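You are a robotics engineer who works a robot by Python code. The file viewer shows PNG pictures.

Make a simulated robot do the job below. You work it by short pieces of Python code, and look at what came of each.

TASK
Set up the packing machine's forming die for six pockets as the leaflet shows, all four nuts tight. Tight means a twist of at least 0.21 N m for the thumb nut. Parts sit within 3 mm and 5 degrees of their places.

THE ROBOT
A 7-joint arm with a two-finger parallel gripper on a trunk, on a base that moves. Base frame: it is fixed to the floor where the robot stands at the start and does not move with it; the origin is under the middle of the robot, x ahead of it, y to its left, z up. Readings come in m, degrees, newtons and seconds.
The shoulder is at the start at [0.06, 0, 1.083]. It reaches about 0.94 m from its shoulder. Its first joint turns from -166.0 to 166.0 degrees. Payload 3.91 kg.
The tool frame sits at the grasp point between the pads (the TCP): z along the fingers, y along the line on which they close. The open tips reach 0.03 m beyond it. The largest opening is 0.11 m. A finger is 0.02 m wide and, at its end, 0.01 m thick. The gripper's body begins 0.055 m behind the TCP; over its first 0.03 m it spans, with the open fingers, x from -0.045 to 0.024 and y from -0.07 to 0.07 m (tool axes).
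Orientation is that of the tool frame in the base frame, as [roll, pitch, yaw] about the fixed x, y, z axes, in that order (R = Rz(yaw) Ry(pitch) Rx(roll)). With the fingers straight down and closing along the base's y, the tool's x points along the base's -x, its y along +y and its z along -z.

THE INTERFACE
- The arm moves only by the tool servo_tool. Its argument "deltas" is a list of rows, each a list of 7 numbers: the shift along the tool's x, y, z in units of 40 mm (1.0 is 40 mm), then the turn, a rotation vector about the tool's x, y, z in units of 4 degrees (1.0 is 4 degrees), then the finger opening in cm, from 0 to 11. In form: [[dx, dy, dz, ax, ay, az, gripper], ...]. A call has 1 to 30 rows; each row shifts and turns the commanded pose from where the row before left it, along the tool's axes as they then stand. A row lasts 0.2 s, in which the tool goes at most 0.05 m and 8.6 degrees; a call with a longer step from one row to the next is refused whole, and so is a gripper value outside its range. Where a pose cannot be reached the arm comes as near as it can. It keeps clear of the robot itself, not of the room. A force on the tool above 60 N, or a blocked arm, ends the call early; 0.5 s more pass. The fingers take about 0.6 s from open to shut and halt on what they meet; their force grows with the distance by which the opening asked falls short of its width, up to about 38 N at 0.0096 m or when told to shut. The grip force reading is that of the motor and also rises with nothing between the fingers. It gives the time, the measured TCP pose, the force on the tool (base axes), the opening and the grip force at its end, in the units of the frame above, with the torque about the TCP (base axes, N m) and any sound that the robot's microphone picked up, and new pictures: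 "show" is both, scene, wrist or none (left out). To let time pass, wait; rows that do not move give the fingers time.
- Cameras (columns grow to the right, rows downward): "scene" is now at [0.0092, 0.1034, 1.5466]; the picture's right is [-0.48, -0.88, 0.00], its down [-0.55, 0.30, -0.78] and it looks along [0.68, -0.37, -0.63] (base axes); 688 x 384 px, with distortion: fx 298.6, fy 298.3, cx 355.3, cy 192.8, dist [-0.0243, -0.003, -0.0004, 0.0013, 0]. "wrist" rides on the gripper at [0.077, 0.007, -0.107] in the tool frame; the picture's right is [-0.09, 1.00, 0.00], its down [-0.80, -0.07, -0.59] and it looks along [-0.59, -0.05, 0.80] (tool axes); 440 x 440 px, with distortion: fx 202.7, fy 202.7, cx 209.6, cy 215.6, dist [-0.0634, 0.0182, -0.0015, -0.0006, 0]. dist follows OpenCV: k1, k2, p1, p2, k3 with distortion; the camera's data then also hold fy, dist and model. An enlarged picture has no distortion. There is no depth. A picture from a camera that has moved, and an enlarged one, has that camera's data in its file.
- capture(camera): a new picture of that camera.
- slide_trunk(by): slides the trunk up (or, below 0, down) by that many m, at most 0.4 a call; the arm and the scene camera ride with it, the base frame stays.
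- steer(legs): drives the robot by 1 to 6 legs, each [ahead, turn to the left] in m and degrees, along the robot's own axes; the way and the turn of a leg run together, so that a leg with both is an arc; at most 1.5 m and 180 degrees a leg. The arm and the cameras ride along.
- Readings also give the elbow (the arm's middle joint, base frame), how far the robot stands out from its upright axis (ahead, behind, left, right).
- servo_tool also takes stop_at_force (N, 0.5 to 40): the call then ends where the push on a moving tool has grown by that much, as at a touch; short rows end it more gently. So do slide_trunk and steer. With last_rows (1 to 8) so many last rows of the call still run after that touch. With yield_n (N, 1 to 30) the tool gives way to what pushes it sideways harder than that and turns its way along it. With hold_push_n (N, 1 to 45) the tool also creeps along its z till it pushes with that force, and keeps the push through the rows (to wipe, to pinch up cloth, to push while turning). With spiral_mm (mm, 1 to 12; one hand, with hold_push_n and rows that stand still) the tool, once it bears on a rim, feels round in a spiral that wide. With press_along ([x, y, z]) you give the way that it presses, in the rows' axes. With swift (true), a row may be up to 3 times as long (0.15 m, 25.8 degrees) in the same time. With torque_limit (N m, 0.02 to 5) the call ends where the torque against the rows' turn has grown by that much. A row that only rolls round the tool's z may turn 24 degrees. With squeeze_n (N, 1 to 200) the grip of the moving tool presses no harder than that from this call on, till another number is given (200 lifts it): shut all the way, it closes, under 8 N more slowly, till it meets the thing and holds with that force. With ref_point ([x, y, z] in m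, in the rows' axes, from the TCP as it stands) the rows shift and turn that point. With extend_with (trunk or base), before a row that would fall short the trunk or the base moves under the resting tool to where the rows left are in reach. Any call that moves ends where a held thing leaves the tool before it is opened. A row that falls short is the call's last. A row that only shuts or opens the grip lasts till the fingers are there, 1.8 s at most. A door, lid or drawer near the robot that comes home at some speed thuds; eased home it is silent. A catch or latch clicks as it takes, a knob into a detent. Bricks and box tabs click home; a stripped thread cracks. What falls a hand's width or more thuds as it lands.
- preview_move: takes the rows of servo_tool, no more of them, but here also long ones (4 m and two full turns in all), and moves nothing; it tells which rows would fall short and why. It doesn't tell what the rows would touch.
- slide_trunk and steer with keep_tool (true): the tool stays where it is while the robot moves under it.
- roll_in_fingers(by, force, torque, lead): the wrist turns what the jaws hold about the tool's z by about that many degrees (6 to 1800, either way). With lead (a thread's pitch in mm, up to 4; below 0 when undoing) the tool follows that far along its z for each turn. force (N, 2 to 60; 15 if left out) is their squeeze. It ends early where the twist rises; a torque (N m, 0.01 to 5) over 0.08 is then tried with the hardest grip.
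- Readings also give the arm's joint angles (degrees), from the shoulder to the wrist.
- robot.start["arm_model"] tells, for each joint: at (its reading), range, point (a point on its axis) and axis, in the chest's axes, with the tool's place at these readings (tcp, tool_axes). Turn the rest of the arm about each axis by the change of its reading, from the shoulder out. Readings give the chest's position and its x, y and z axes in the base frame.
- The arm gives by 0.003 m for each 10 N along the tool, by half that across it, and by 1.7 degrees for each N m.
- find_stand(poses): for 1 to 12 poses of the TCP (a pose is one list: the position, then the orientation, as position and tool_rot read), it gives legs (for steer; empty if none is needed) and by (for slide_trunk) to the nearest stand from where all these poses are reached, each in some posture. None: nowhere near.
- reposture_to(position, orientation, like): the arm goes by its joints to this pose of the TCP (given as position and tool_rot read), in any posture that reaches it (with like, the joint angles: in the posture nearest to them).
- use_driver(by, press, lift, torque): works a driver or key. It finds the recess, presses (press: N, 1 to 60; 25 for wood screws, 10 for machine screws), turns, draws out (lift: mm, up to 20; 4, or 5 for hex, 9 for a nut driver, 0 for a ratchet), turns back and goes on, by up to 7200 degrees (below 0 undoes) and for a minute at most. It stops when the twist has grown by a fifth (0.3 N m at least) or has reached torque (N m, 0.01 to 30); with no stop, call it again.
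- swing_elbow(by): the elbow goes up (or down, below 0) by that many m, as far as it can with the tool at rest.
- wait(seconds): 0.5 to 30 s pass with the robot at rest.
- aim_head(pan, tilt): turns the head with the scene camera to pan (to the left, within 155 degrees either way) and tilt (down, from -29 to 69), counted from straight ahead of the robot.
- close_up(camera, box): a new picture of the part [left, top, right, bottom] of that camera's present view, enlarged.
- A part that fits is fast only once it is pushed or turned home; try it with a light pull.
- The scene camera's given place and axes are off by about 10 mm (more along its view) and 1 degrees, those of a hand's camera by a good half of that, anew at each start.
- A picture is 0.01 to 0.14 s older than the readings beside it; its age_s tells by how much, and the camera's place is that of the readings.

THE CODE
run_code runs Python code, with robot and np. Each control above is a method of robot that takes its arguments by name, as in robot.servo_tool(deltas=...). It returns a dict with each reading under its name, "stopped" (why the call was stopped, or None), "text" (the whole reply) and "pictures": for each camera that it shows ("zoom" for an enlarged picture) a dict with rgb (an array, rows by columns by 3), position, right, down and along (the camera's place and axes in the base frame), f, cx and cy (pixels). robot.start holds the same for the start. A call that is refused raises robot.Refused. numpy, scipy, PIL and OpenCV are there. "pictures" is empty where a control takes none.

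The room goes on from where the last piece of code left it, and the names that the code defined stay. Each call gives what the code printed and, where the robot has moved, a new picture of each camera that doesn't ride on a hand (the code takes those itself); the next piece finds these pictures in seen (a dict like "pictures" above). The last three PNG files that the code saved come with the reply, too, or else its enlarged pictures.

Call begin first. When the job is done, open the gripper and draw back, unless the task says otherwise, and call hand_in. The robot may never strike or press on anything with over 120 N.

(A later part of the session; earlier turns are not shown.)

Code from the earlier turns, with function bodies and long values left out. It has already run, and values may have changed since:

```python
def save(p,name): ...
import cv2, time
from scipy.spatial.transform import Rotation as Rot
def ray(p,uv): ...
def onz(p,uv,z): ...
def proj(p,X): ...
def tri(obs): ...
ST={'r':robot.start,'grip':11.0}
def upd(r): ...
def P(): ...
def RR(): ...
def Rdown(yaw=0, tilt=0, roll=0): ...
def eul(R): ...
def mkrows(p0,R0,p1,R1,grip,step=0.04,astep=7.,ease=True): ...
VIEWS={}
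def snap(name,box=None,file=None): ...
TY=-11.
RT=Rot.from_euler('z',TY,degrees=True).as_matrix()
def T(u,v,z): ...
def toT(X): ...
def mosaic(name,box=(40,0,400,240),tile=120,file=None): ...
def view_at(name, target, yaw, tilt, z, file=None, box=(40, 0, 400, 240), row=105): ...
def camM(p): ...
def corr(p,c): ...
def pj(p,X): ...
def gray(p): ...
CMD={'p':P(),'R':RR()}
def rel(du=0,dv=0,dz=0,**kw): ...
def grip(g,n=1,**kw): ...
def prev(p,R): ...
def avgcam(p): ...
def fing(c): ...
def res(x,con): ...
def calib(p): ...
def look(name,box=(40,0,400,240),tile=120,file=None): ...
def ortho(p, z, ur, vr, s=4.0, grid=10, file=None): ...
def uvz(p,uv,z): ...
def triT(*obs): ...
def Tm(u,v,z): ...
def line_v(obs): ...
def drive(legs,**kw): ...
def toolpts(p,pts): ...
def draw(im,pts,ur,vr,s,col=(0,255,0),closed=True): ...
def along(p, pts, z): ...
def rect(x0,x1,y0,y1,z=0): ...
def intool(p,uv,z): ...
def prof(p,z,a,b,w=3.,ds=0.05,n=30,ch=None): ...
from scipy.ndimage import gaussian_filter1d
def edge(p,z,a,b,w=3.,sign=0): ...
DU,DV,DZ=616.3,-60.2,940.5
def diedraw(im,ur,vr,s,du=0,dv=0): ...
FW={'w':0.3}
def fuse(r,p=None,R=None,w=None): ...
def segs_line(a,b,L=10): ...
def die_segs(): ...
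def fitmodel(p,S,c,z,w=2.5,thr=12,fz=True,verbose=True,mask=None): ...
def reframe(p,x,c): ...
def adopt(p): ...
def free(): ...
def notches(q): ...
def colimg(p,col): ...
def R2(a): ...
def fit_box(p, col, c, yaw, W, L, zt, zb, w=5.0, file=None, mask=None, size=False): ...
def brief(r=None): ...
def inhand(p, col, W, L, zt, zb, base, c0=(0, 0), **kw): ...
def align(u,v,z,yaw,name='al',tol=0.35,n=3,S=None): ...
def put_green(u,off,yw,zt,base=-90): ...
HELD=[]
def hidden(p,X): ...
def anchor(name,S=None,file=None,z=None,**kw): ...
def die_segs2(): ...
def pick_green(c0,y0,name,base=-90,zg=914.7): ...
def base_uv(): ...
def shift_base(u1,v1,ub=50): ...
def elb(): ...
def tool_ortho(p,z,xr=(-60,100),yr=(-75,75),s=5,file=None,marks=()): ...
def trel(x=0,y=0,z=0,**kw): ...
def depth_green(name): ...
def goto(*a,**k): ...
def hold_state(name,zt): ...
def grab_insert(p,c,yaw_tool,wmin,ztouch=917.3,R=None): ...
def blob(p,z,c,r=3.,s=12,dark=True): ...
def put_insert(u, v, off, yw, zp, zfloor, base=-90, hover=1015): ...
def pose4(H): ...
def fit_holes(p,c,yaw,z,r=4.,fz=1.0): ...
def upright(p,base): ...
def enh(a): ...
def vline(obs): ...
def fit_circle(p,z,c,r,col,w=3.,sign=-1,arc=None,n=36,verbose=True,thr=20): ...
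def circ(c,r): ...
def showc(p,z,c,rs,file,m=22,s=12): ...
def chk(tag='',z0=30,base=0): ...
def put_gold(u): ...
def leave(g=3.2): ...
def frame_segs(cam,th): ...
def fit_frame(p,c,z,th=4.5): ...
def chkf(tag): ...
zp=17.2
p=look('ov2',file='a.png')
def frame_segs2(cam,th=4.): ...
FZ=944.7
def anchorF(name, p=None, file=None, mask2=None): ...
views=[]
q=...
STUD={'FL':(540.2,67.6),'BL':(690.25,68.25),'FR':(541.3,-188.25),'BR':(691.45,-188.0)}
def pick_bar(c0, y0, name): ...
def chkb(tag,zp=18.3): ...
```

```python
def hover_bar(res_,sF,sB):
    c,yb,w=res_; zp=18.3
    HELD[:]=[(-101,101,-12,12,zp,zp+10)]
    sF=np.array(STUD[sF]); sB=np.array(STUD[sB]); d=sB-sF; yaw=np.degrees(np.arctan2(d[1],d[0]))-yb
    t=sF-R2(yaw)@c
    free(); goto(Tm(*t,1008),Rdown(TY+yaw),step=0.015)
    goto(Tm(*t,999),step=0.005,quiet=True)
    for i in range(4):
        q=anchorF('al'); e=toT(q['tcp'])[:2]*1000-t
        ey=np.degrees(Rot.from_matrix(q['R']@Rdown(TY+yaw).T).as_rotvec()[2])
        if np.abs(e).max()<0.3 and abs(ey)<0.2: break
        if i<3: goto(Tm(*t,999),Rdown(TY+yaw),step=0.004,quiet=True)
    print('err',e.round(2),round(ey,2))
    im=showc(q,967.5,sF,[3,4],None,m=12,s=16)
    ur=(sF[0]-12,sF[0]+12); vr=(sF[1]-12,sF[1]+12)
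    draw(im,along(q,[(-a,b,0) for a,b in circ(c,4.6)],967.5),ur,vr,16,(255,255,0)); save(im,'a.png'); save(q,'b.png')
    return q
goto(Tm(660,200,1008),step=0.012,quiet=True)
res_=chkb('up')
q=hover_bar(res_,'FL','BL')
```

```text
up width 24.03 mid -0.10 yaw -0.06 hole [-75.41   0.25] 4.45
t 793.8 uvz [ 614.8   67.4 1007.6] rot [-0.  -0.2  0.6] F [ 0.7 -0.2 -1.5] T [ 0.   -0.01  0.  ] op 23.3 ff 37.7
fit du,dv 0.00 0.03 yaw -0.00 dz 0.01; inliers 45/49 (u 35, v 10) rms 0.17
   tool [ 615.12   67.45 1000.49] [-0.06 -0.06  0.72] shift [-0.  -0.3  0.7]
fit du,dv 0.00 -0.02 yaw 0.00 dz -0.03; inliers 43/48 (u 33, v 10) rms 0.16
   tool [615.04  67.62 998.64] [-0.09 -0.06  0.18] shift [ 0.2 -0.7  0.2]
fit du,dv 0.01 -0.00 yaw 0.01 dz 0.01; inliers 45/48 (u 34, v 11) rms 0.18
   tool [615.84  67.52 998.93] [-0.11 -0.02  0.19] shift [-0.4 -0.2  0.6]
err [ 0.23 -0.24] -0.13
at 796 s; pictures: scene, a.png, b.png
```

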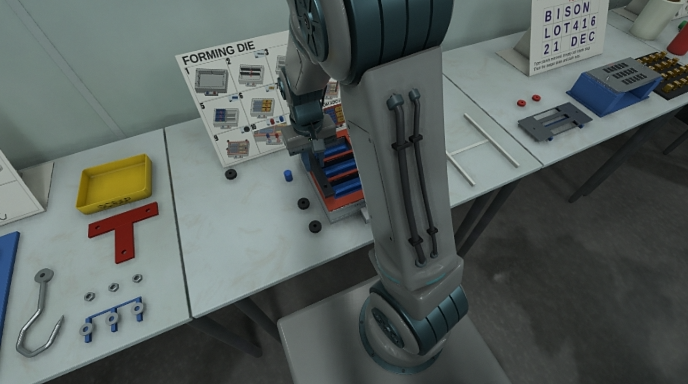

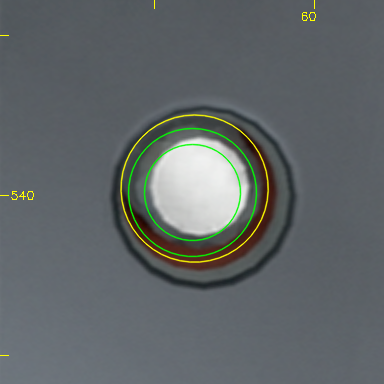

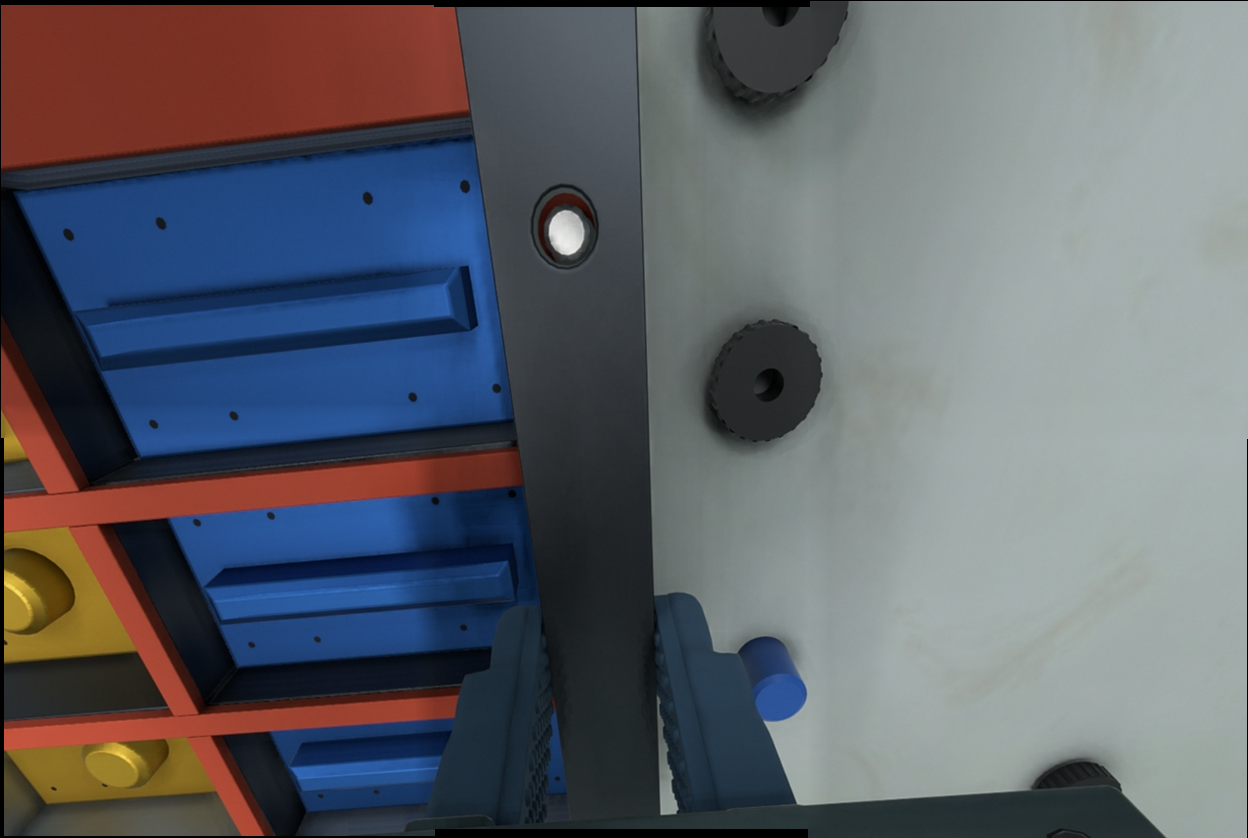

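```python
def lower_bar():
    r=rel(dz=-0.009,step=0.0015,stop_at_force=2.5,hold=3)
    if r['stopped']: return False
    chkb('part way')
    r=rel(dz=-0.021,step=0.002,stop_at_force=4)
    zb=P()[2]*1000-28.3; print('bar bottom',zb); return abs(zb-FZ)<2
ok=lower_bar(); print(ok)
if ok:
    grip(3.2,3); free(); HELD[:]=[]
    rel(dz=0.05,step=0.012)
look('x',file='a.png');
```

```text
t 797.9 uvz [617.8  68.  989.6] rot [-0.1 -0.1  0.1] F [-0.1  0.2 -1.7] T [ 0.02  0.04 -0.01] op 23.3 ff 38.4 mean force: [0.25, 0.35, -1.51]
part way width 24.33 mid -0.36 yaw -0.20 hole [-75.68   0.  ] 5.22
t 800.5 uvz [616.9  69.5 974.4] rot [-0.1 -0.1  0.1] F [ 1.1  0.8 -1.6] T [-0.01 -0.02  0.  ] op 23.3 ff 37.9 stopped in row 10: the force on the tool changed by as much as was asked; the commanded pose now lies on the row's line, as far along as the tool got
bar bottom 946.1000000000001
True
t 801.4 uvz [616.8  66.7 974.1] rot [0.1 0.3 0.1] F [0.4 0.6 0.5] T [ 0.02 -0.02  0.  ] op 32.5 ff 0.1 mean force: [-0.23, -0.05, -0.12]
t 803.1 uvz [ 614.9   66.7 1024.8] rot [0.1 0.2 0.1] F [ 0.1  0.1 -0.4] T [ 0.02 -0.03  0.  ] op 32.5 ff 0.1
at 803 s; pictures: scene, b.png, a.png
```

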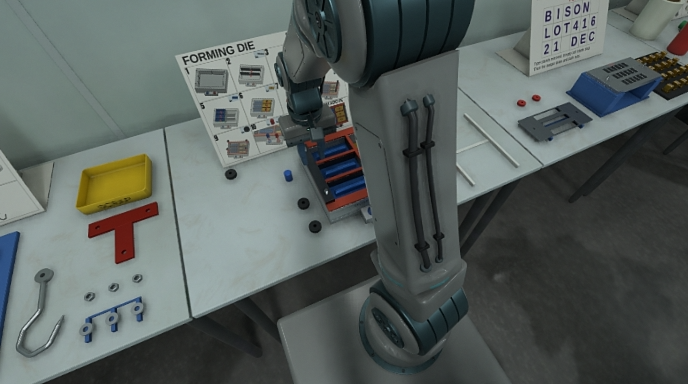

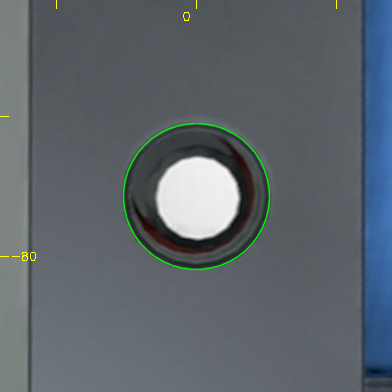

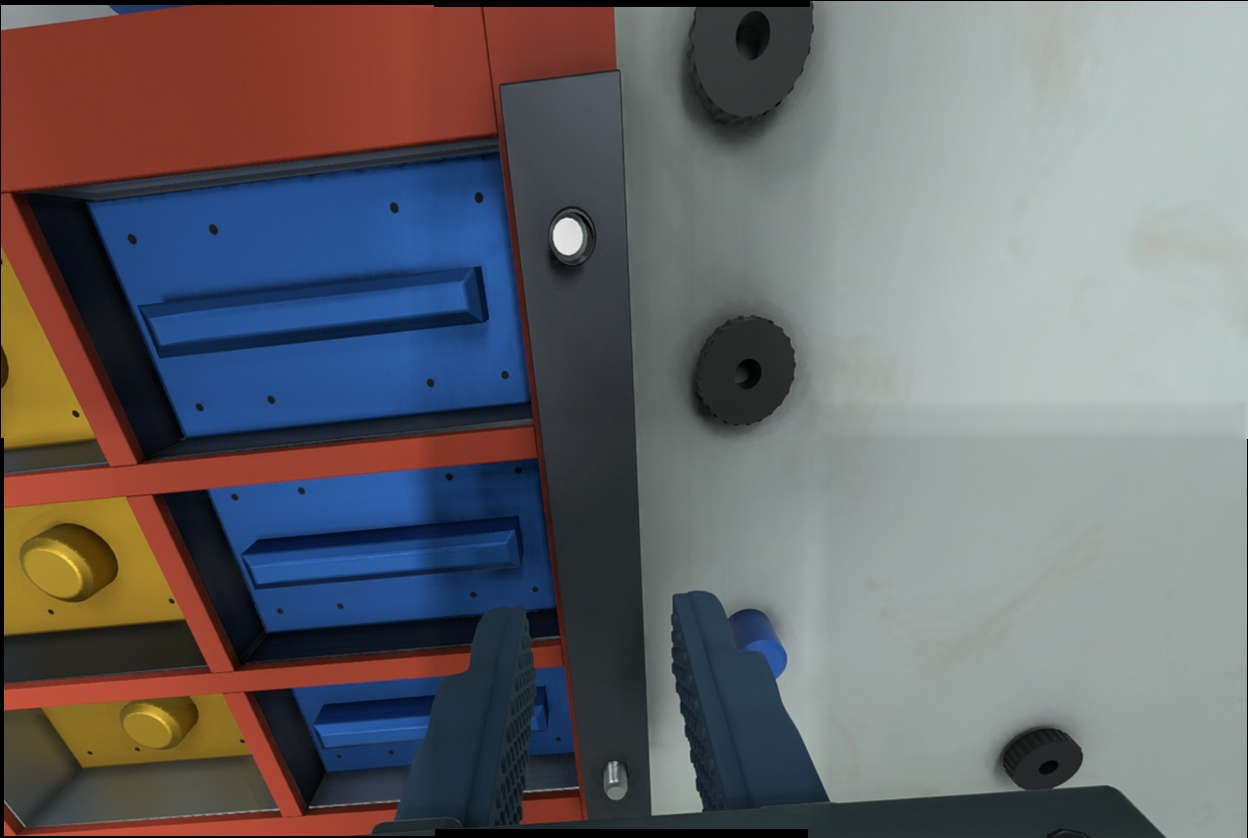

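```python
print(uvz(VIEWS['ov2'],[(430,755)],892),uvz(VIEWS['fr1'],[(557,672)],892))
goto(Tm(660,-200,1040),Rdown(TY+30),quiet=True)
goto(Tm(760,-270,1020),Rdown(TY+90.7),quiet=True); elb()
res_=pick_bar((828,-253),90.7,'br1')
```

```text
[[ 828.4 -177.5  892. ]] [[ 831. -326.  892.]]
elbow [ 465. -103. 1324.] [30.8, 45.0, 2.4, 67.7, -2.0, 67.3, -119.2]
t 809.4 uvz [ 827.6 -251.6  964.8] rot [ 0.1 -0.4 90.9] F [ 0.2  0.2 -0.4] T [ 0.01 -0.02  0.  ] op 36.3 ff 0.1 mean force: [0.05, 0.04, -0.31]
box c [ 827.66 -250.45] yaw 180.47 W,L 24.1 200.0 inl [28, 17, 3, 0] 50
t 814.0 uvz [ 827.5 -251.5  910.6] rot [-0.2  0.3 90.4] F [ 0.4 -0.   1.6] T [-0.02  0.04  0.  ] op 36.3 ff 0.0 stopped in row 13: the force on the tool changed by as much as was asked; the commanded pose now lies on the row's line, as far along as the tool got
t 815.2 uvz [ 827.5 -251.6  910.6] rot [-0.1  0.3 90.4] F [ 0.7 -1.   0.9] T [ 0.19 -0.    0.05] op 23.2 ff 37.7 mean force: [-0.47, 0.2, 0.32]
gripped width 24.18 mid 0.11 yaw 0.40 hole [-74.23  -0.51] 4.86
t 820.1 uvz [ 827.5 -251.5  918.1] rot [-0.2  0.3 90.4] F [ 0.4  0.1 -2.7] T [ 0.04  0.01 -0.02] op 23.2 ff 37.6 mean force: [0.27, 0.18, -1.55]
lifted width 24.08 mid -0.04 yaw 0.16 hole [-74.11   0.43] 4.67
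at 820 s; pictures: scene, a.png, b.png
```

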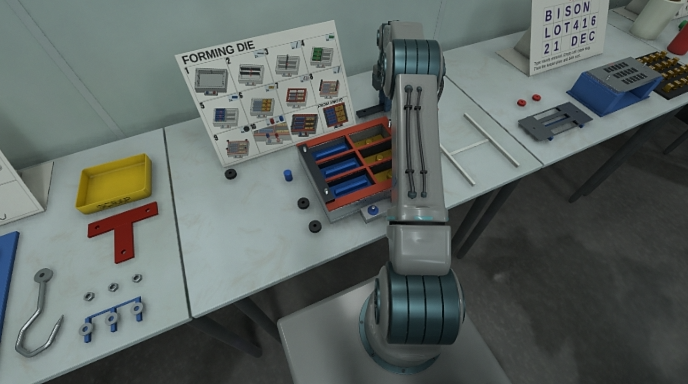

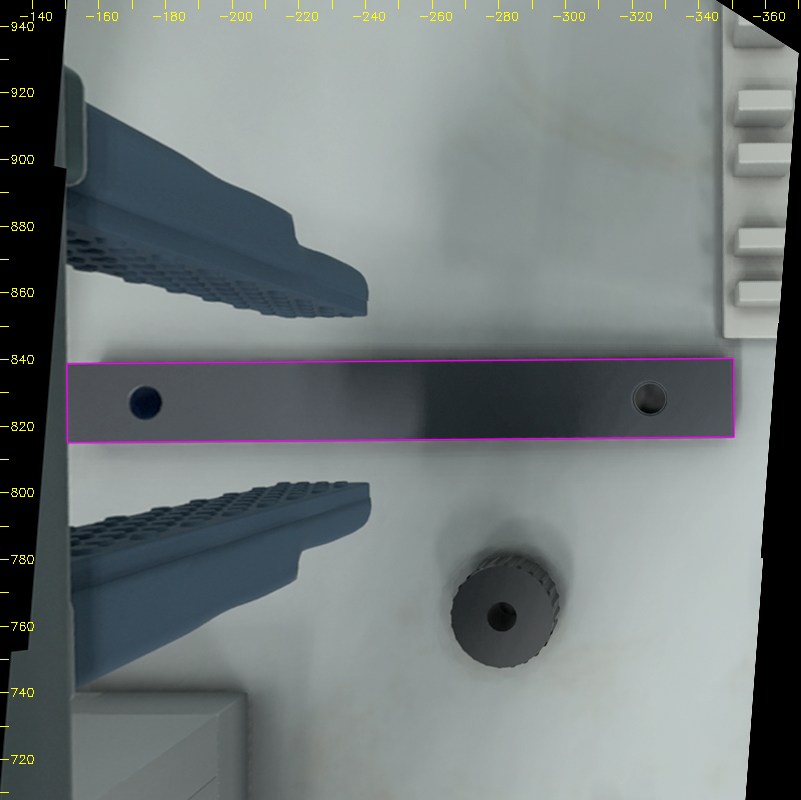

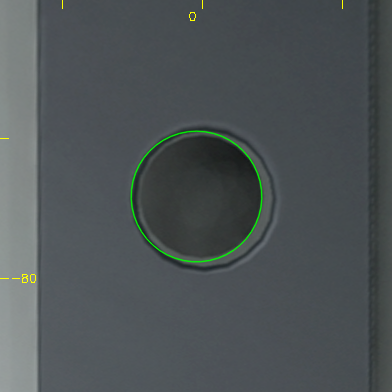

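```python
goto(Tm(815,-265,960),step=0.012,quiet=True)
goto(Tm(720,-300,1008),step=0.015,quiet=True)
goto(Tm(640,-260,1008),Rdown(TY),step=0.015,astep=5)
c,yb,w=chkb('turned')
print('use',(-74.2,-0.1),yb)
q=hover_bar((np.array([-74.2,-0.1]),float(np.clip(yb,-0.1,0.15)),w),'FR','BR')
```

```text
t 828.2 uvz [ 640.6 -258.5 1008.9] rot [ 0.   0.1 -0. ] F [ 0.4 -0.7 -1.7] T [-0.01  0.02  0.03] op 23.2 ff 37.8
turned width 23.93 mid -0.09 yaw 0.03 hole [-74.1    0.12] 4.43
use (-74.2, -0.1) 0.025056463343913937
t 830.1 uvz [ 615.5 -187.2 1006.7] rot [ 0.   0.1 -0. ] F [-0.1 -0.3 -2. ] T [-0.01 -0.    0.04] op 23.2 ff 38.1
fit du,dv 0.01 0.01 yaw 0.00 dz -0.01; inliers 50/53 (u 37, v 13) rms 0.17
   tool [ 616.16 -187.32  999.86] [-0.01  0.08  0.06] shift [-0.6  0.4  0.5]
fit du,dv 0.01 -0.02 yaw -0.00 dz 0.00; inliers 48/53 (u 37, v 11) rms 0.16
   tool [ 615.21 -187.59  998.9 ] [0.03 0.05 0.11] shift [-0.4  0.3 -0.4]
fit du,dv 0.02 0.00 yaw -0.00 dz -0.03; inliers 49/53 (u 37, v 12) rms 0.17
   tool [ 615.5  -189.06  998.12] [-0.    0.04  0.05] shift [-0.5  0.2  0.6]
fit du,dv 0.03 0.01 yaw -0.02 dz -0.01; inliers 49/53 (u 37, v 12) rms 0.17
   tool [ 615.34 -187.85  999.75] [-0.02 -0.02  0.09] shift [-0.5  0.1  0.9]
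err [-0.16  0.21] 0.02
at 832 s; pictures: scene, a.png, b.png
```

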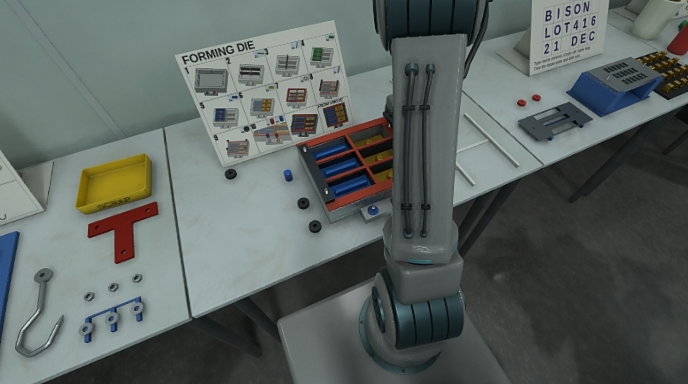

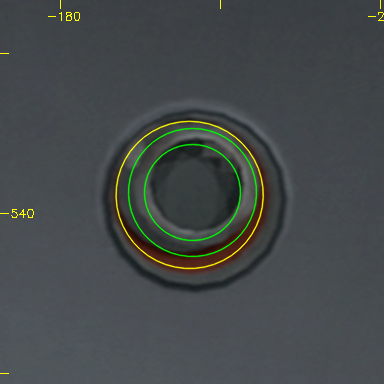

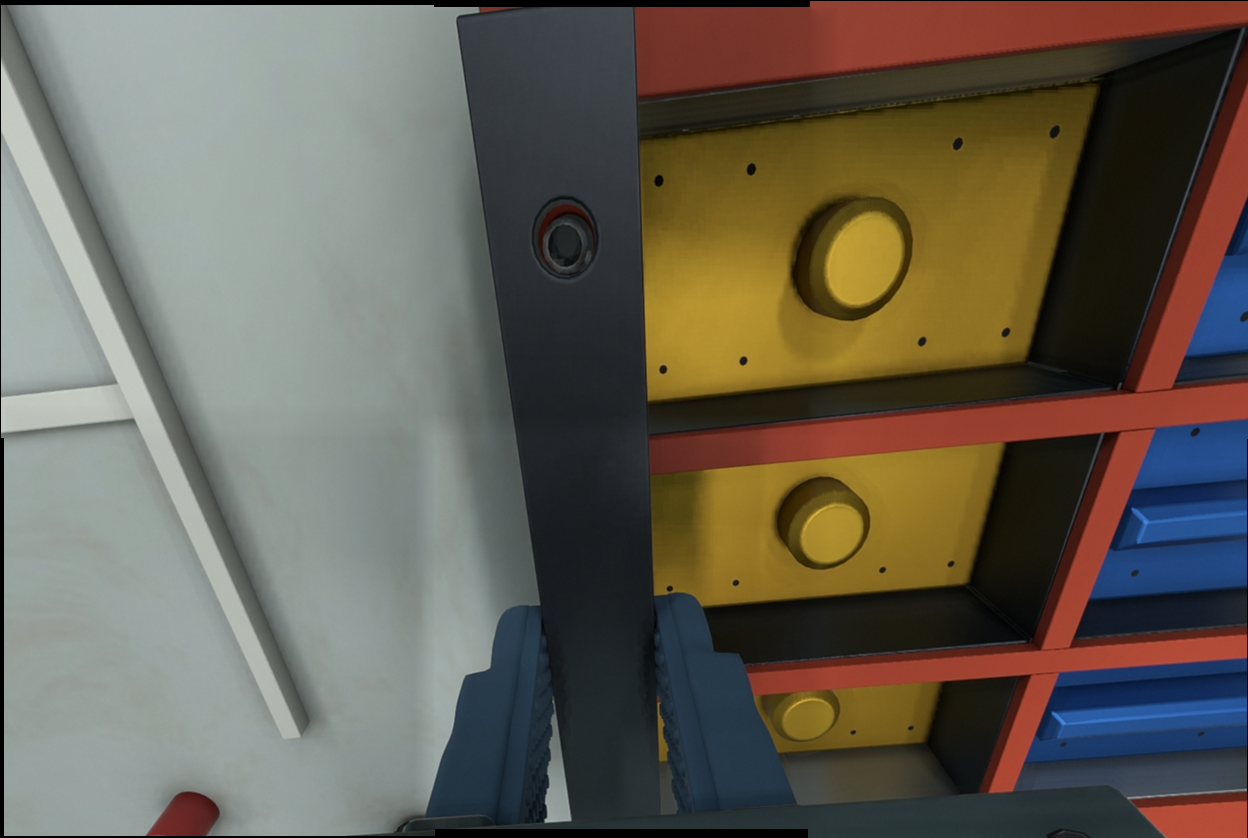

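```python
rel(du=0.0004,dv=-0.0003,dz=-0.001,step=0.002,quiet=True)
ok=lower_bar(); print(ok)
if ok:
    grip(3.2,3); free(); HELD[:]=[]
    rel(dz=0.05,step=0.012)
look('x',file='a.png');
```

```text
t 835.3 uvz [ 615.2 -187.9  990. ] rot [ 0.   0.1 -0. ] F [ 0.3 -0.3 -1.9] T [-0.02 -0.01 -0.01] op 23.2 ff 37.9 mean force: [0.04, -0.05, -1.42]
part way width 24.13 mid -0.12 yaw -0.11 hole [-73.94   0.83] 4.23
t 837.9 uvz [ 615.4 -188.8  974.6] rot [ 0.   0.2 -0. ] F [-0.5  0.3  1.8] T [-0.03  0.28 -0.04] op 23.2 ff 38.0 stopped in row 10: the force on the tool changed by as much as was asked; the commanded pose now lies on the row's line, as far along as the tool got
bar bottom 946.3000000000001
True
t 838.9 uvz [ 615.3 -188.9  974.5] rot [ 0.   0.2 -0. ] F [-0.8  0.9 -0.3] T [ 0.01 -0.01  0.01] op 32.0 ff 0.0 mean force: [-0.33, -0.01, -0.09]
t 840.5 uvz [ 617.  -186.8 1025.6] rot [ 0.   0.2 -0. ] F [-0.4  0.2 -0.4] T [-0.    0.01 -0.01] op 32.0 ff 0.1
at 841 s; pictures: scene, b.png, a.png
```

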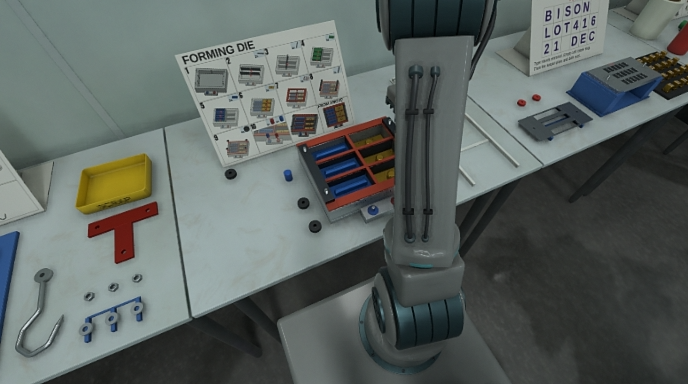

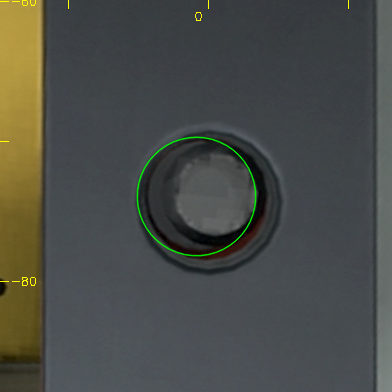

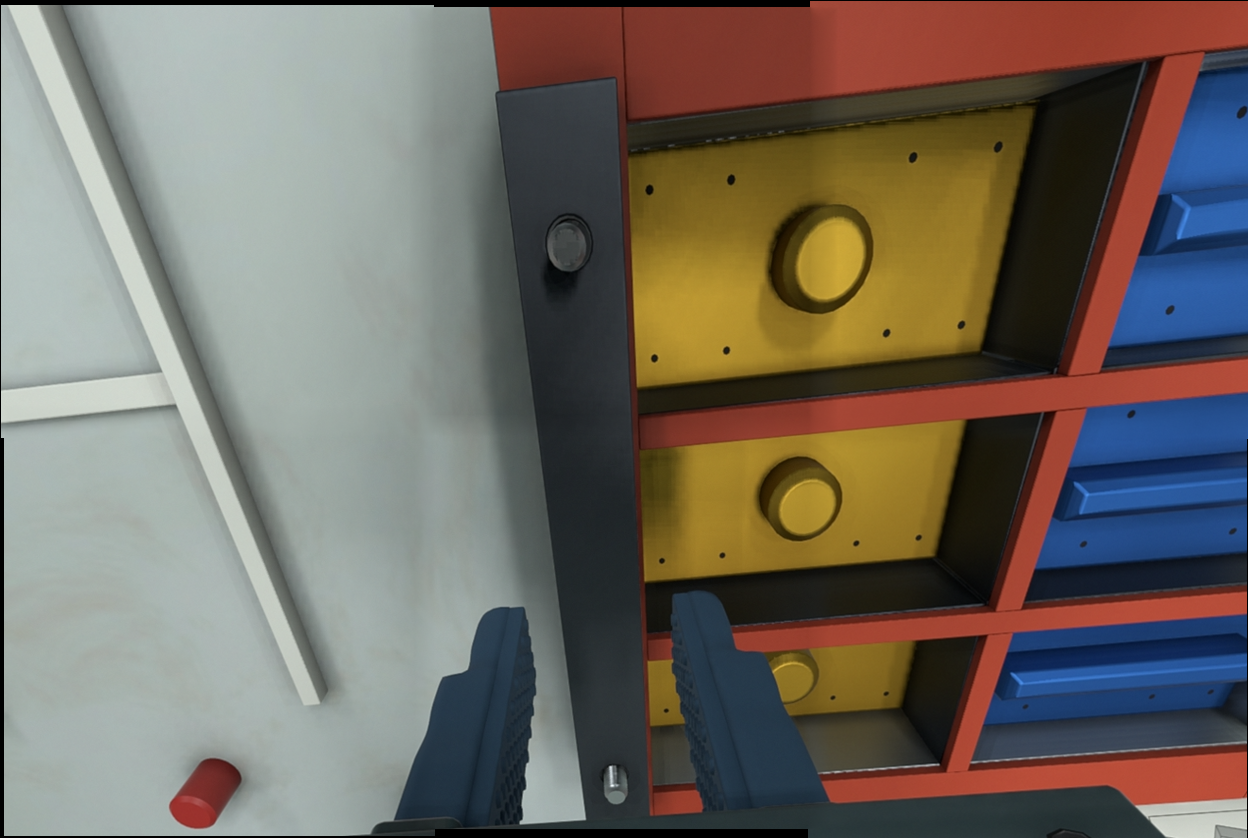

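```python
MB=lambda m: abs(m[1]-DV)>100 
def stud_view(k,z=1015):
    u,v=STUD[k]; free(); goto(Tm(u+76,v-1,z),Rdown(TY),grip=4.0,quiet=True)
    q=anchorF('st'+k,mask2=MB); return q
views=[]
for k in ('FR','BR','BL','FL'):
    q=stud_view(k); views.append(showc(q,967.5,STUD[k],[3,4],None,m=9,s=20))
save(np.hstack(views),'a.png'); free()
# thread pitch from an earlier side view of a stud
p=VIEWS['y2']; zs=np.arange(943,965,0.05); cam=toT(p['position'])*1000; d=cam[:2]-[541.3,-188.1]; d/=np.linalg.norm(d)
m=pj(p,[Tm(541.3+4*d[0],-188.1+4*d[1],z) for z in zs]).astype(np.float32)
g=cv2.remap(gray(p),m[None,:,0],m[None,:,1],cv2.INTER_LINEAR)[0]; g=g-gaussian_filter1d(g,30)
F=abs(np.fft.rfft(g*np.hanning(len(g)),8192)); fr=np.fft.rfftfreq(8192,0.05); i=np.argmax(F*(fr>0.3)); print('pitch',1/fr[i])
```

```text
fit du,dv 0.00 0.01 yaw -0.00 dz -0.02; inliers 52/57 (u 35, v 17) rms 0.16
   tool [ 616.83 -188.09 1015.15] [-0.14 -0.19  0.06] shift [-1.   0.2  0.2]
fit du,dv 0.04 0.11 yaw -0.01 dz -0.20; inliers 21/21 (u 17, v 4) rms 0.07
   tool [ 768.21 -190.58 1016.04] [0.06 0.11 0.06] shift [-0.7 -0.8  1.2]
fit du,dv 0.00 -0.02 yaw 0.01 dz -0.01; inliers 21/21 (u 20, v 1) rms 0.19
   tool [ 766.5    67.61 1014.67] [0.01 0.06 0.01] shift [0.1 0.3 0.2]
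fit du,dv 0.00 -0.02 yaw 0.00 dz 0.00; inliers 49/53 (u 34, v 15) rms 0.18
   tool [ 616.71   66.14 1013.87] [ 0.13 -0.28 -0.03] shift [ 0.   0.  -0.2]
pitch 1.244984802431611
at 846 s; pictures: scene, a.png
```

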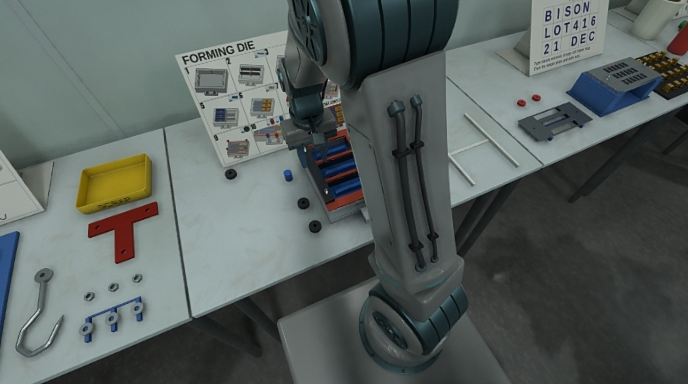

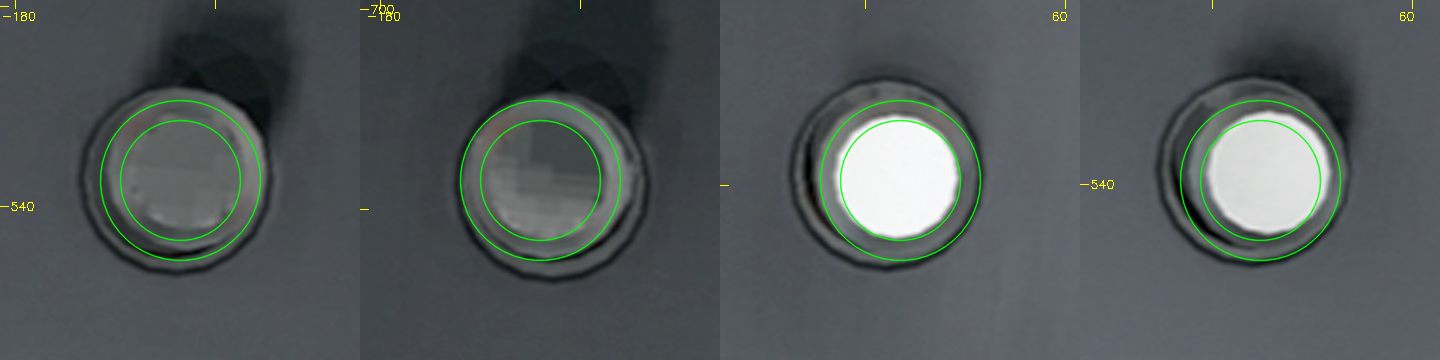

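```python
STUD={'FL':(540.5,67.3),'BL':(690.4,68.35),'FR':(541.65,-188.45),'BR':(691.65,-188.2)}
goto(Tm(505,196,1020),Rdown(TY+90),grip=4.2,quiet=True)
goto(Tm(505,196,975),step=0.02)
pa=look('n1a',box=(150,0,270,120))
goto(Tm(504,121,975),step=0.02)
pb=look('n1b',box=(90,60,330,240),tile=120)
A_=showc(pa,893,(504,120),[4,15],None,m=22,s=12); B_=showc(pb,893,(504,120),[4,15],None,m=22,s=12); save(np.hstack([A_,B_]),'a.png')
```

```text
t 850.7 uvz [505.3 196.9 974.1] rot [ 0.1  0.1 89.8] F [ 0.4  0.8 -0.9] T [0.02 0.01 0.01] op 42.3 ff 0.0
t 852.1 uvz [504.7 121.1 975.8] rot [ 0.1  0.  89.9] F [ 0.2 -0.2  0.1] T [ 0.01  0.01 -0.01] op 42.3 ff 0.0
at 852 s; pictures: scene, a.png
```

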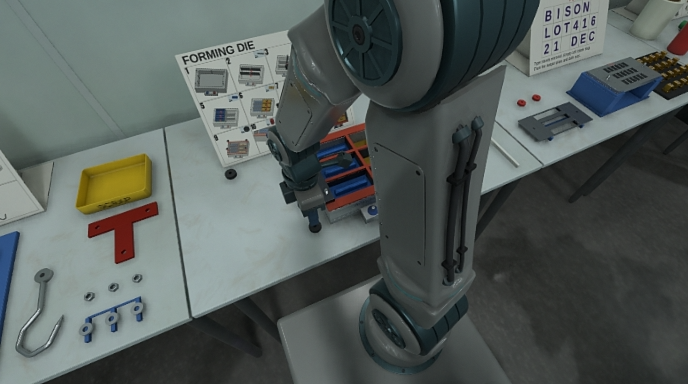

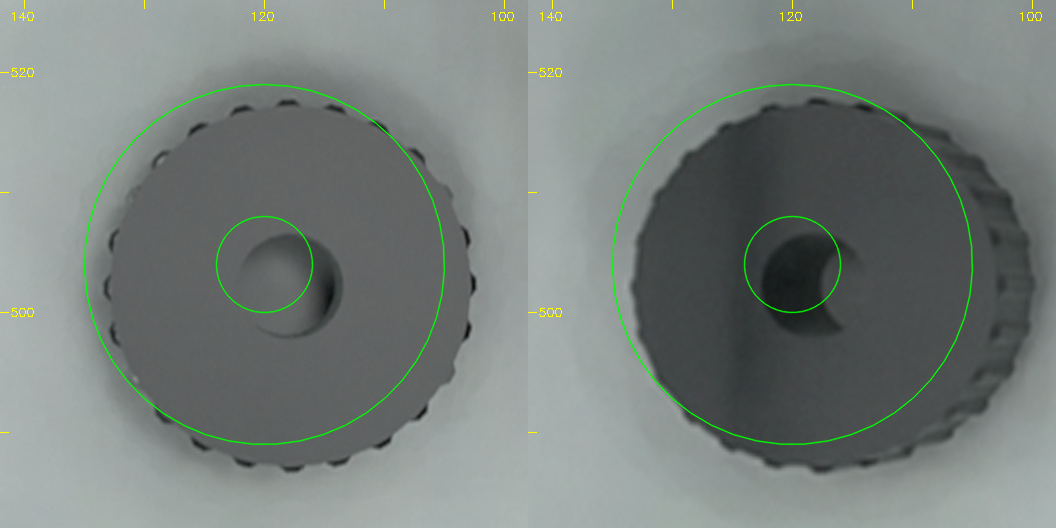

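```python
def fit_nut(p,c0,z=893.8,w=4.):
    cam=toT(p['position'])[:2]*1000; d=np.array(c0)-cam; d/=np.linalg.norm(d)
    keep=HELD[:]; HELD[:]=[]
    try:
        c,r_=fit_circle(p,z,c0,15.15,'k',w=w,arc=lambda n:n@d>-0.1,n=72,verbose=False)
        c,r_=fit_circle(p,z,c,15.15,'k',w=1.5,arc=lambda n:n@d>-0.1,n=72)
    finally: HELD[:]=keep
    return c
def chkn(tag,zp=16.2):
    p=look('chk',box=(150,120,270,240),tile=120); q=upright(p,0); im=showc(q,1000-zp,(0,0),[4.3,15],None,m=20,s=12); return q,im
def pick_nut(c0,yaw,name):
    free(); goto(Tm(*c0,975),Rdown(TY+yaw),step=0.02,grip=4.2,quiet=True)
    goto(Tm(*c0,955),step=0.01,quiet=True)
    p=look(name,box=(90,60,330,240)); c=fit_nut(p,c0); i0=showc(p,893.8,c,[4.3,15],None,m=20,s=12); adopt(p)
    goto(Tm(*c,930),step=0.008,quiet=True)
    r=goto(Tm(*c,905),step=0.002,stop_at_force=3); assert r['stopped'] and P()[2]<0.913
    rel(dz=0.0007,step=0.001,quiet=True)
    grip(0,3); free(); upd(robot.wait(seconds=1.5))
    q1,i1=chkn('gripped')
    rel(dz=0.003,step=0.001,hold=3,quiet=True); r=rel(dz=0.007,step=0.002,hold=4)
    q2,i2=chkn('lifted'); save(np.hstack([i0,i1,i2]),'a.png'); return q2
qn=pick_nut((502.2,118),90,'n1')
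```

```text
circle [501.68 118.03] r 15.18 inl 35 37
t 858.0 uvz [503.8 119.2 909.4] rot [ 0.1  0.1 89.9] F [0.6 0.1 0. ] T [-0.02 -0.01  0.03] op 42.3 ff 0.1 stopped in row 13: the force on the tool changed by as much as was asked; the commanded pose now lies on the row's line, as far along as the tool got
t 859.3 uvz [502.3 118.5 910.6] rot [ 0.1  0.1 89.9] F [-0.2  0.4 -0.2] T [-0.02  0.04  0.  ] op 28.6 ff 38.2 mean force: [-0.37, -0.15, 0.02]
t 864.4 uvz [502.4 118.5 920.4] rot [ 0.1  0.1 89.9] F [-0.3 -0.5  0. ] T [-0.01  0.02  0.04] op 28.6 ff 37.9 mean force: [0.14, -0.3, -0.16]
Traceback (most recent call last):
  File "code118", line 23, in <module>
    qn=pick_nut((502.2,118),90,'n1')
  File "code118", line 22, in pick_nut
    q2,i2=chkn('lifted'); save(np.hstack([i0,i1,i2]),'a.png'); return q2
                               ~~~~~~~~~^^^^^^^^^^^^
ValueError: all the input array dimensions except for the concatenation axis must match exactly, but along dimension 0, the array at index 0 has size 481 and the array at index 1 has size 480
at 864 s; pictures: scene, 1584_zoom.png, 1590_zoom.png, 1593_zoom.png
```

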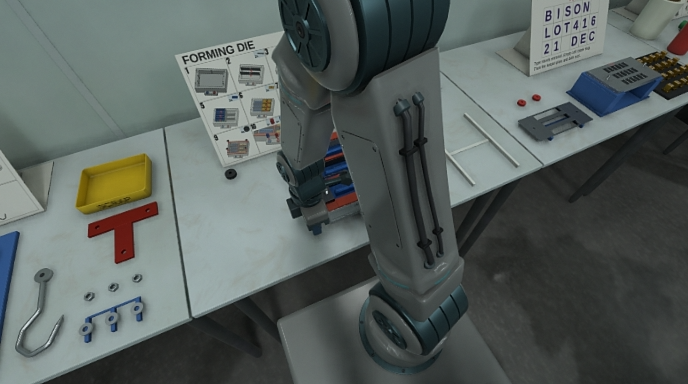

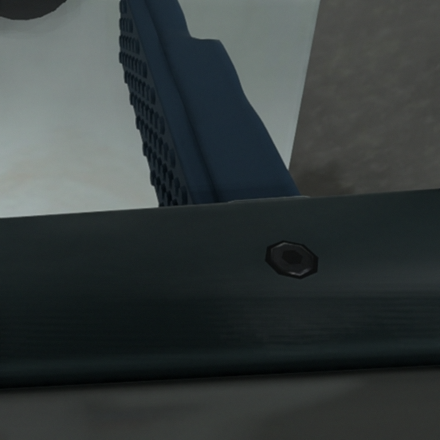

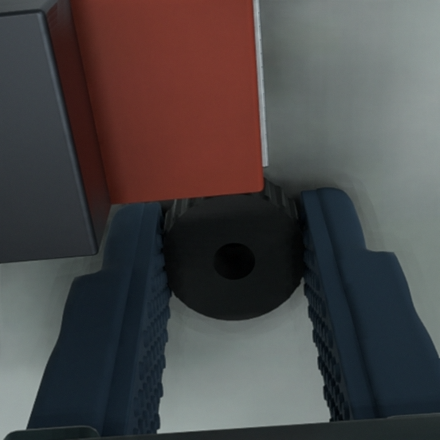

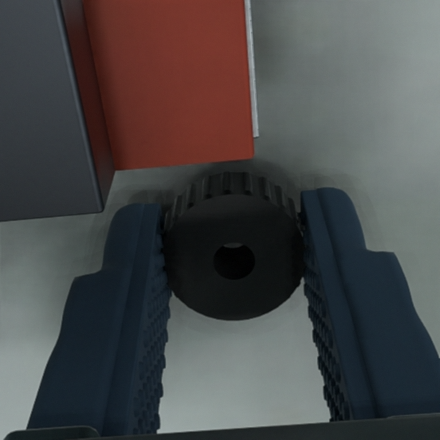

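```python
def hs(ims):
    h=min(i.shape[0] for i in ims); return np.hstack([i[:h] for i in ims])
def nut_inhand(zp=16.2):
    q,_=chkn('x',zp); keep=HELD[:]; HELD[:]=[]
    qq=dict(q); qq['tcp']=q['tcp']+[0,0,1.]   # no finger mask
    c,r_=fit_circle(qq,1000-zp,(0,0),15.15,'k',w=2.5,arc=lambda n:n[0]>0.45,n=72,thr=10); HELD[:]=keep
    return c,showc(q,1000-zp,c,[4.3,15.15],None,m=20,s=12)
goto(Tm(502,125,1015),step=0.015,quiet=True)
goto(Tm(505,125,1015),Rdown(TY),quiet=True)
cn,im=nut_inhand(); save(im,'a.png')
```

```text
circle [ 0.01 -0.11] r 14.85 inl 15 24
at 870 s; pictures: scene, a.png
```

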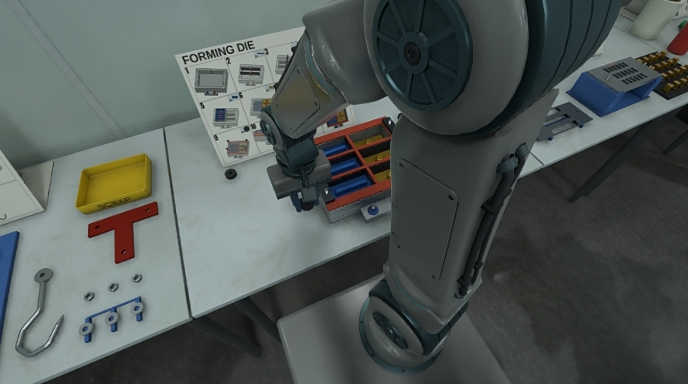

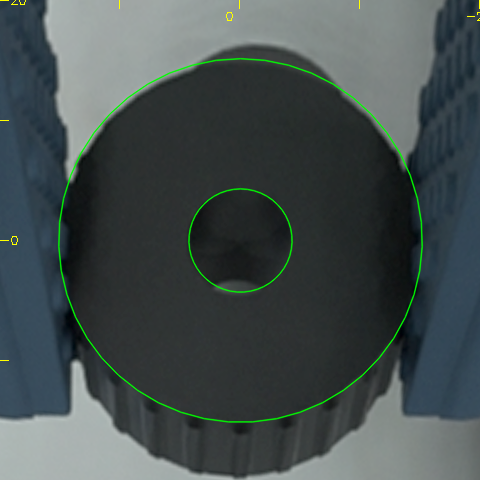

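```python
def hover_nut(k,cn,yaw=0,z=998.8,tol=0.3):
    HELD[:]=[(-16,16,-16,16,16,29)]
    t=np.array(STUD[k])-R2(yaw)@cn
    free(); goto(Tm(*t,1012),Rdown(TY+yaw),step=0.02,quiet=True)
    goto(Tm(*t,z),step=0.005,quiet=True)
    for i in range(5):
        q=anchorF('al',mask2=MB); e=toT(q['tcp'])[:2]*1000-t
        if np.abs(e).max()<tol: break
        if i<4: goto(Tm(*t,z),Rdown(TY+yaw) if i==0 else CMD['R'],step=0.004,quiet=True)
    print('err',e.round(2)); save(q,'b.png'); return t
t=hover_nut('FL',np.array([-0.2,0]))
r=goto(Tm(*t,988),step=0.001,stop_at_force=2.5)
q=anchorF('al',mask2=MB); print(ST['r']['text'])
```

```text
fit du,dv -0.00 -0.01 yaw -0.00 dz -0.01; inliers 33/39 (u 28, v 5) rms 0.23
   tool [539.89  67.51 999.76] [ 0.09 -0.05  0.19] shift [-0.4  0.2  1. ]
fit du,dv -0.01 0.02 yaw -0.00 dz 0.03; inliers 31/38 (u 26, v 5) rms 0.22
   tool [540.37  66.46 998.43] [ 0.04 -0.07 -0.04] shift [-0.1 -0.  -0.3]
fit du,dv 0.02 -0.00 yaw 0.01 dz -0.01; inliers 33/38 (u 28, v 5) rms 0.23
   tool [540.64  66.96 998.4 ] [ 0.07 -0.07 -0.34] shift [-0.3 -0.8  0.3]
fit du,dv 0.00 0.01 yaw 0.00 dz 0.01; inliers 34/39 (u 29, v 5) rms 0.23
   tool [540.94  67.38 998.81] [ 0.07 -0.11 -0.35] shift [-0.  -0.2 -0.2]
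err [0.24 0.08]
t 875.5 uvz [540.9  66.9 991.5] rot [ 0.1  0.  -0.4] F [-0.8 -1.   0.9] T [-0.04  0.02 -0.01] op 28.6 ff 38.1 stopped in row 9: the force on the tool changed by as much as was asked; the commanded pose now lies on the row's line, as far along as the tool got
fit du,dv 0.02 -0.02 yaw 0.01 dz -0.04; inliers 26/30 (u 21, v 5) rms 0.13
   tool [540.35  68.19 993.12] [ 0.05 -0.02 -0.32] shift [-0.7  0.9  1.6]
t: 875.5
position: [0.5437, -0.0375, 0.9915]
tool_rot: [179.9, 0.0, 168.6]
contact_force: [-1.0, -0.8, 0.9]
torque: [-0.03, 0.03, -0.01]
opening: 0.0286
finger_force: 38.1
joint angles: [-11.6, 7.8, -7.9, 135.1, 1.9, 37.1, 2.1]
elbow: [0.3063, -0.0001, 1.453]
joints allow a turn about the tool's z of: [240.0, -180.0]
trunk travel left (down, up): [-0.526, 0.084]
robot x, y, heading: [0.1581, 0.0157, -11.7]
stands out: [0.438, 0.25, 0.258, 0.258]
chest position: [0.1574, 0.0158, 1.0816]
chest axes: [[0.98, -0.1991, 0.0001], [0.1991, 0.98, 0.0], [-0.0001, 0.0, 1.0]]
head pan, tilt: [-25.0, 55.0]
stopped in row 9: the force on the tool changed by as much as was asked; the commanded pose now lies on the row's line, as far along as the tool got
at 876 s; pictures: scene, b.png
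```

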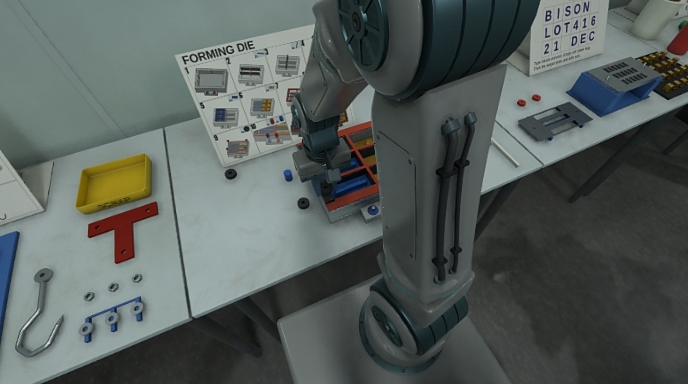

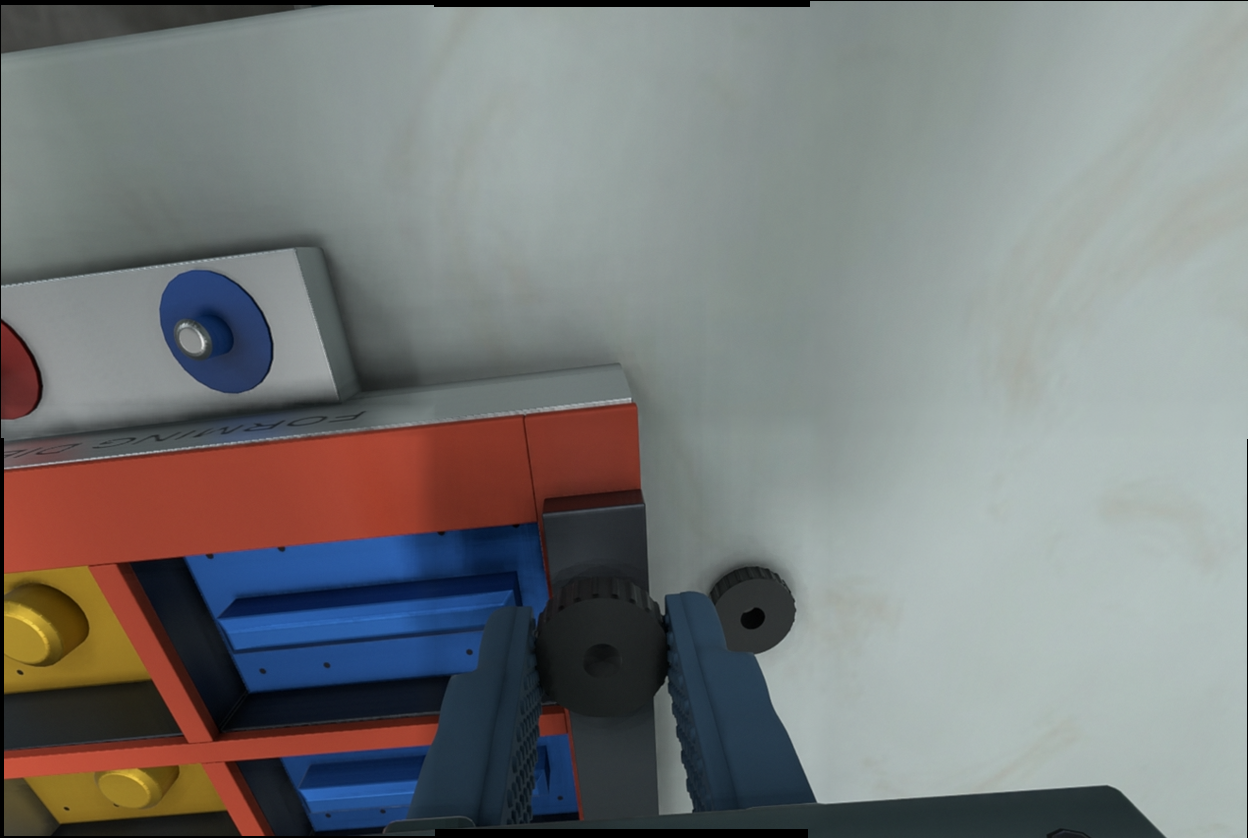

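```python
def spin(deg,per=15.,lead=0.,**kw):
    n=int(np.ceil(abs(deg)/per)); a=deg/n
    r=robot.servo_tool(deltas=[[0,0,lead*a/360/40,0,0,a/4,ST['grip']]]*n,**kw); free(); fuse(r); brief(r); return r
r=spin(-120,hold_push_n=3,torque_limit=0.2)
r=spin(270,hold_push_n=4,torque_limit=0.2); print(r['text'])
```

```text
t 876.4 uvz [541.1  67.1 991.2] rot [ 0.1 -0.1  5.9] F [-0.3  0.1 -0.3] T [-0.04 -0.03  0.02] op 27.1 ff 38.4 stopped in row 2: the torque grew by the amount asked; the commanded pose is now the measured one
t 880.4 uvz [536.4  68.1 998.2] rot [ -4.4  -4.6 121.4] F [ 1.9 -2.9  1.1] T [-0.16 -0.02 -0.02] op 26.9 ff 38.3 out of reach, approached as far as the arm can: row 17 (row 17: joint 6, 7 at its end (1 is at the shoulder); short by 0.0 m and 2.0 degrees) stops so far: 1, the hardest at 77 N stopped in row 18: the force on the tool passed its limit at 77 N (the readings are from after the stop); the commanded pose is now the measured one
t: 880.4
position: [0.5395, -0.0355, 0.9982]
tool_rot: [-175.6, 4.6, -69.6]
contact_force: [1.3, -3.2, 1.1]
torque: [-0.16, 0.01, -0.02]
opening: 0.0269
finger_force: 38.3
joint angles: [-71.5, 59.5, -99.3, 136.2, 65.8, 79.3, 173.8]
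elbow: [0.411, 0.2651, 1.2774]
out of reach, approached as far as the arm can: row 17 (row 17: joint 6, 7 at its end (1 is at the shoulder); short by 0.0 m and 2.0 degrees)
joints allow a turn about the tool's z of: [0.0, -360.0]
trunk travel left (down, up): [-0.525, 0.085]
robot x, y, heading: [0.1579, 0.0157, -11.9]
stands out: [0.445, 0.25, 0.374, 0.258]
chest position: [0.1572, 0.0154, 1.082]
chest axes: [[0.9792, -0.203, 0.0001], [0.203, 0.9792, 0.0006], [-0.0002, -0.0005, 1.0]]
head pan, tilt: [-25.0, 55.0]
stops so far: 1, the hardest at 77 N
stopped in row 18: the force on the tool passed its limit at 77 N (the readings are from after the stop); the commanded pose is now the measured one
at 880 s; hardest force stop 77 N; pictures: scene
```

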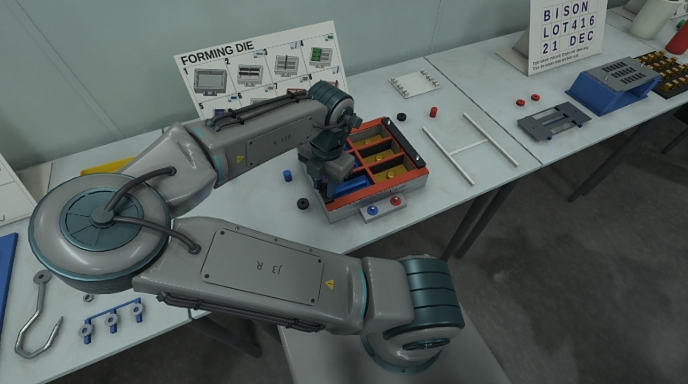

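```python
import inspect
r=robot.capture(camera='wrist'); w=r['pictures']['wrist']
r2=robot.capture(camera='scene'); s=r2['pictures']['scene']
z=robot.close_up(camera='wrist',box=[110,150,330,370])['pictures']['zoom']
from PIL import Image
Image.fromarray(w['rgb']).save('a.png'); Image.fromarray(z['rgb']).save('b.png'); Image.fromarray(s['rgb']).save('c.png')
r=robot.wait(seconds=0.5); print(r['text'])
```

```text
t: 880.9
position: [0.5395, -0.0355, 0.9982]
tool_rot: [-175.7, 4.6, -69.6]
contact_force: [0.0, -3.4, 0.9]
mean force: [-0.33, -4.41, 1.01]
torque: [-0.18, 0.03, -0.02]
opening: 0.0269
finger_force: 37.7
joint angles: [-71.5, 59.3, -99.3, 136.2, 65.6, 79.2, 173.9]
elbow: [0.4102, 0.2633, 1.283]
trunk travel left (down, up): [-0.525, 0.085]
robot x, y, heading: [0.1579, 0.0157, -11.9]
stands out: [0.445, 0.25, 0.374, 0.258]
chest position: [0.1573, 0.0157, 1.0815]
chest axes: [[0.9791, -0.2034, 0.0], [0.2034, 0.9791, 0.0002], [0.0, -0.0002, 1.0]]
head pan, tilt: [-25.0, 55.0]
stops so far: 1, the hardest at 77 N
at 881 s; pictures: scene, a.png, b.png, c.png
```

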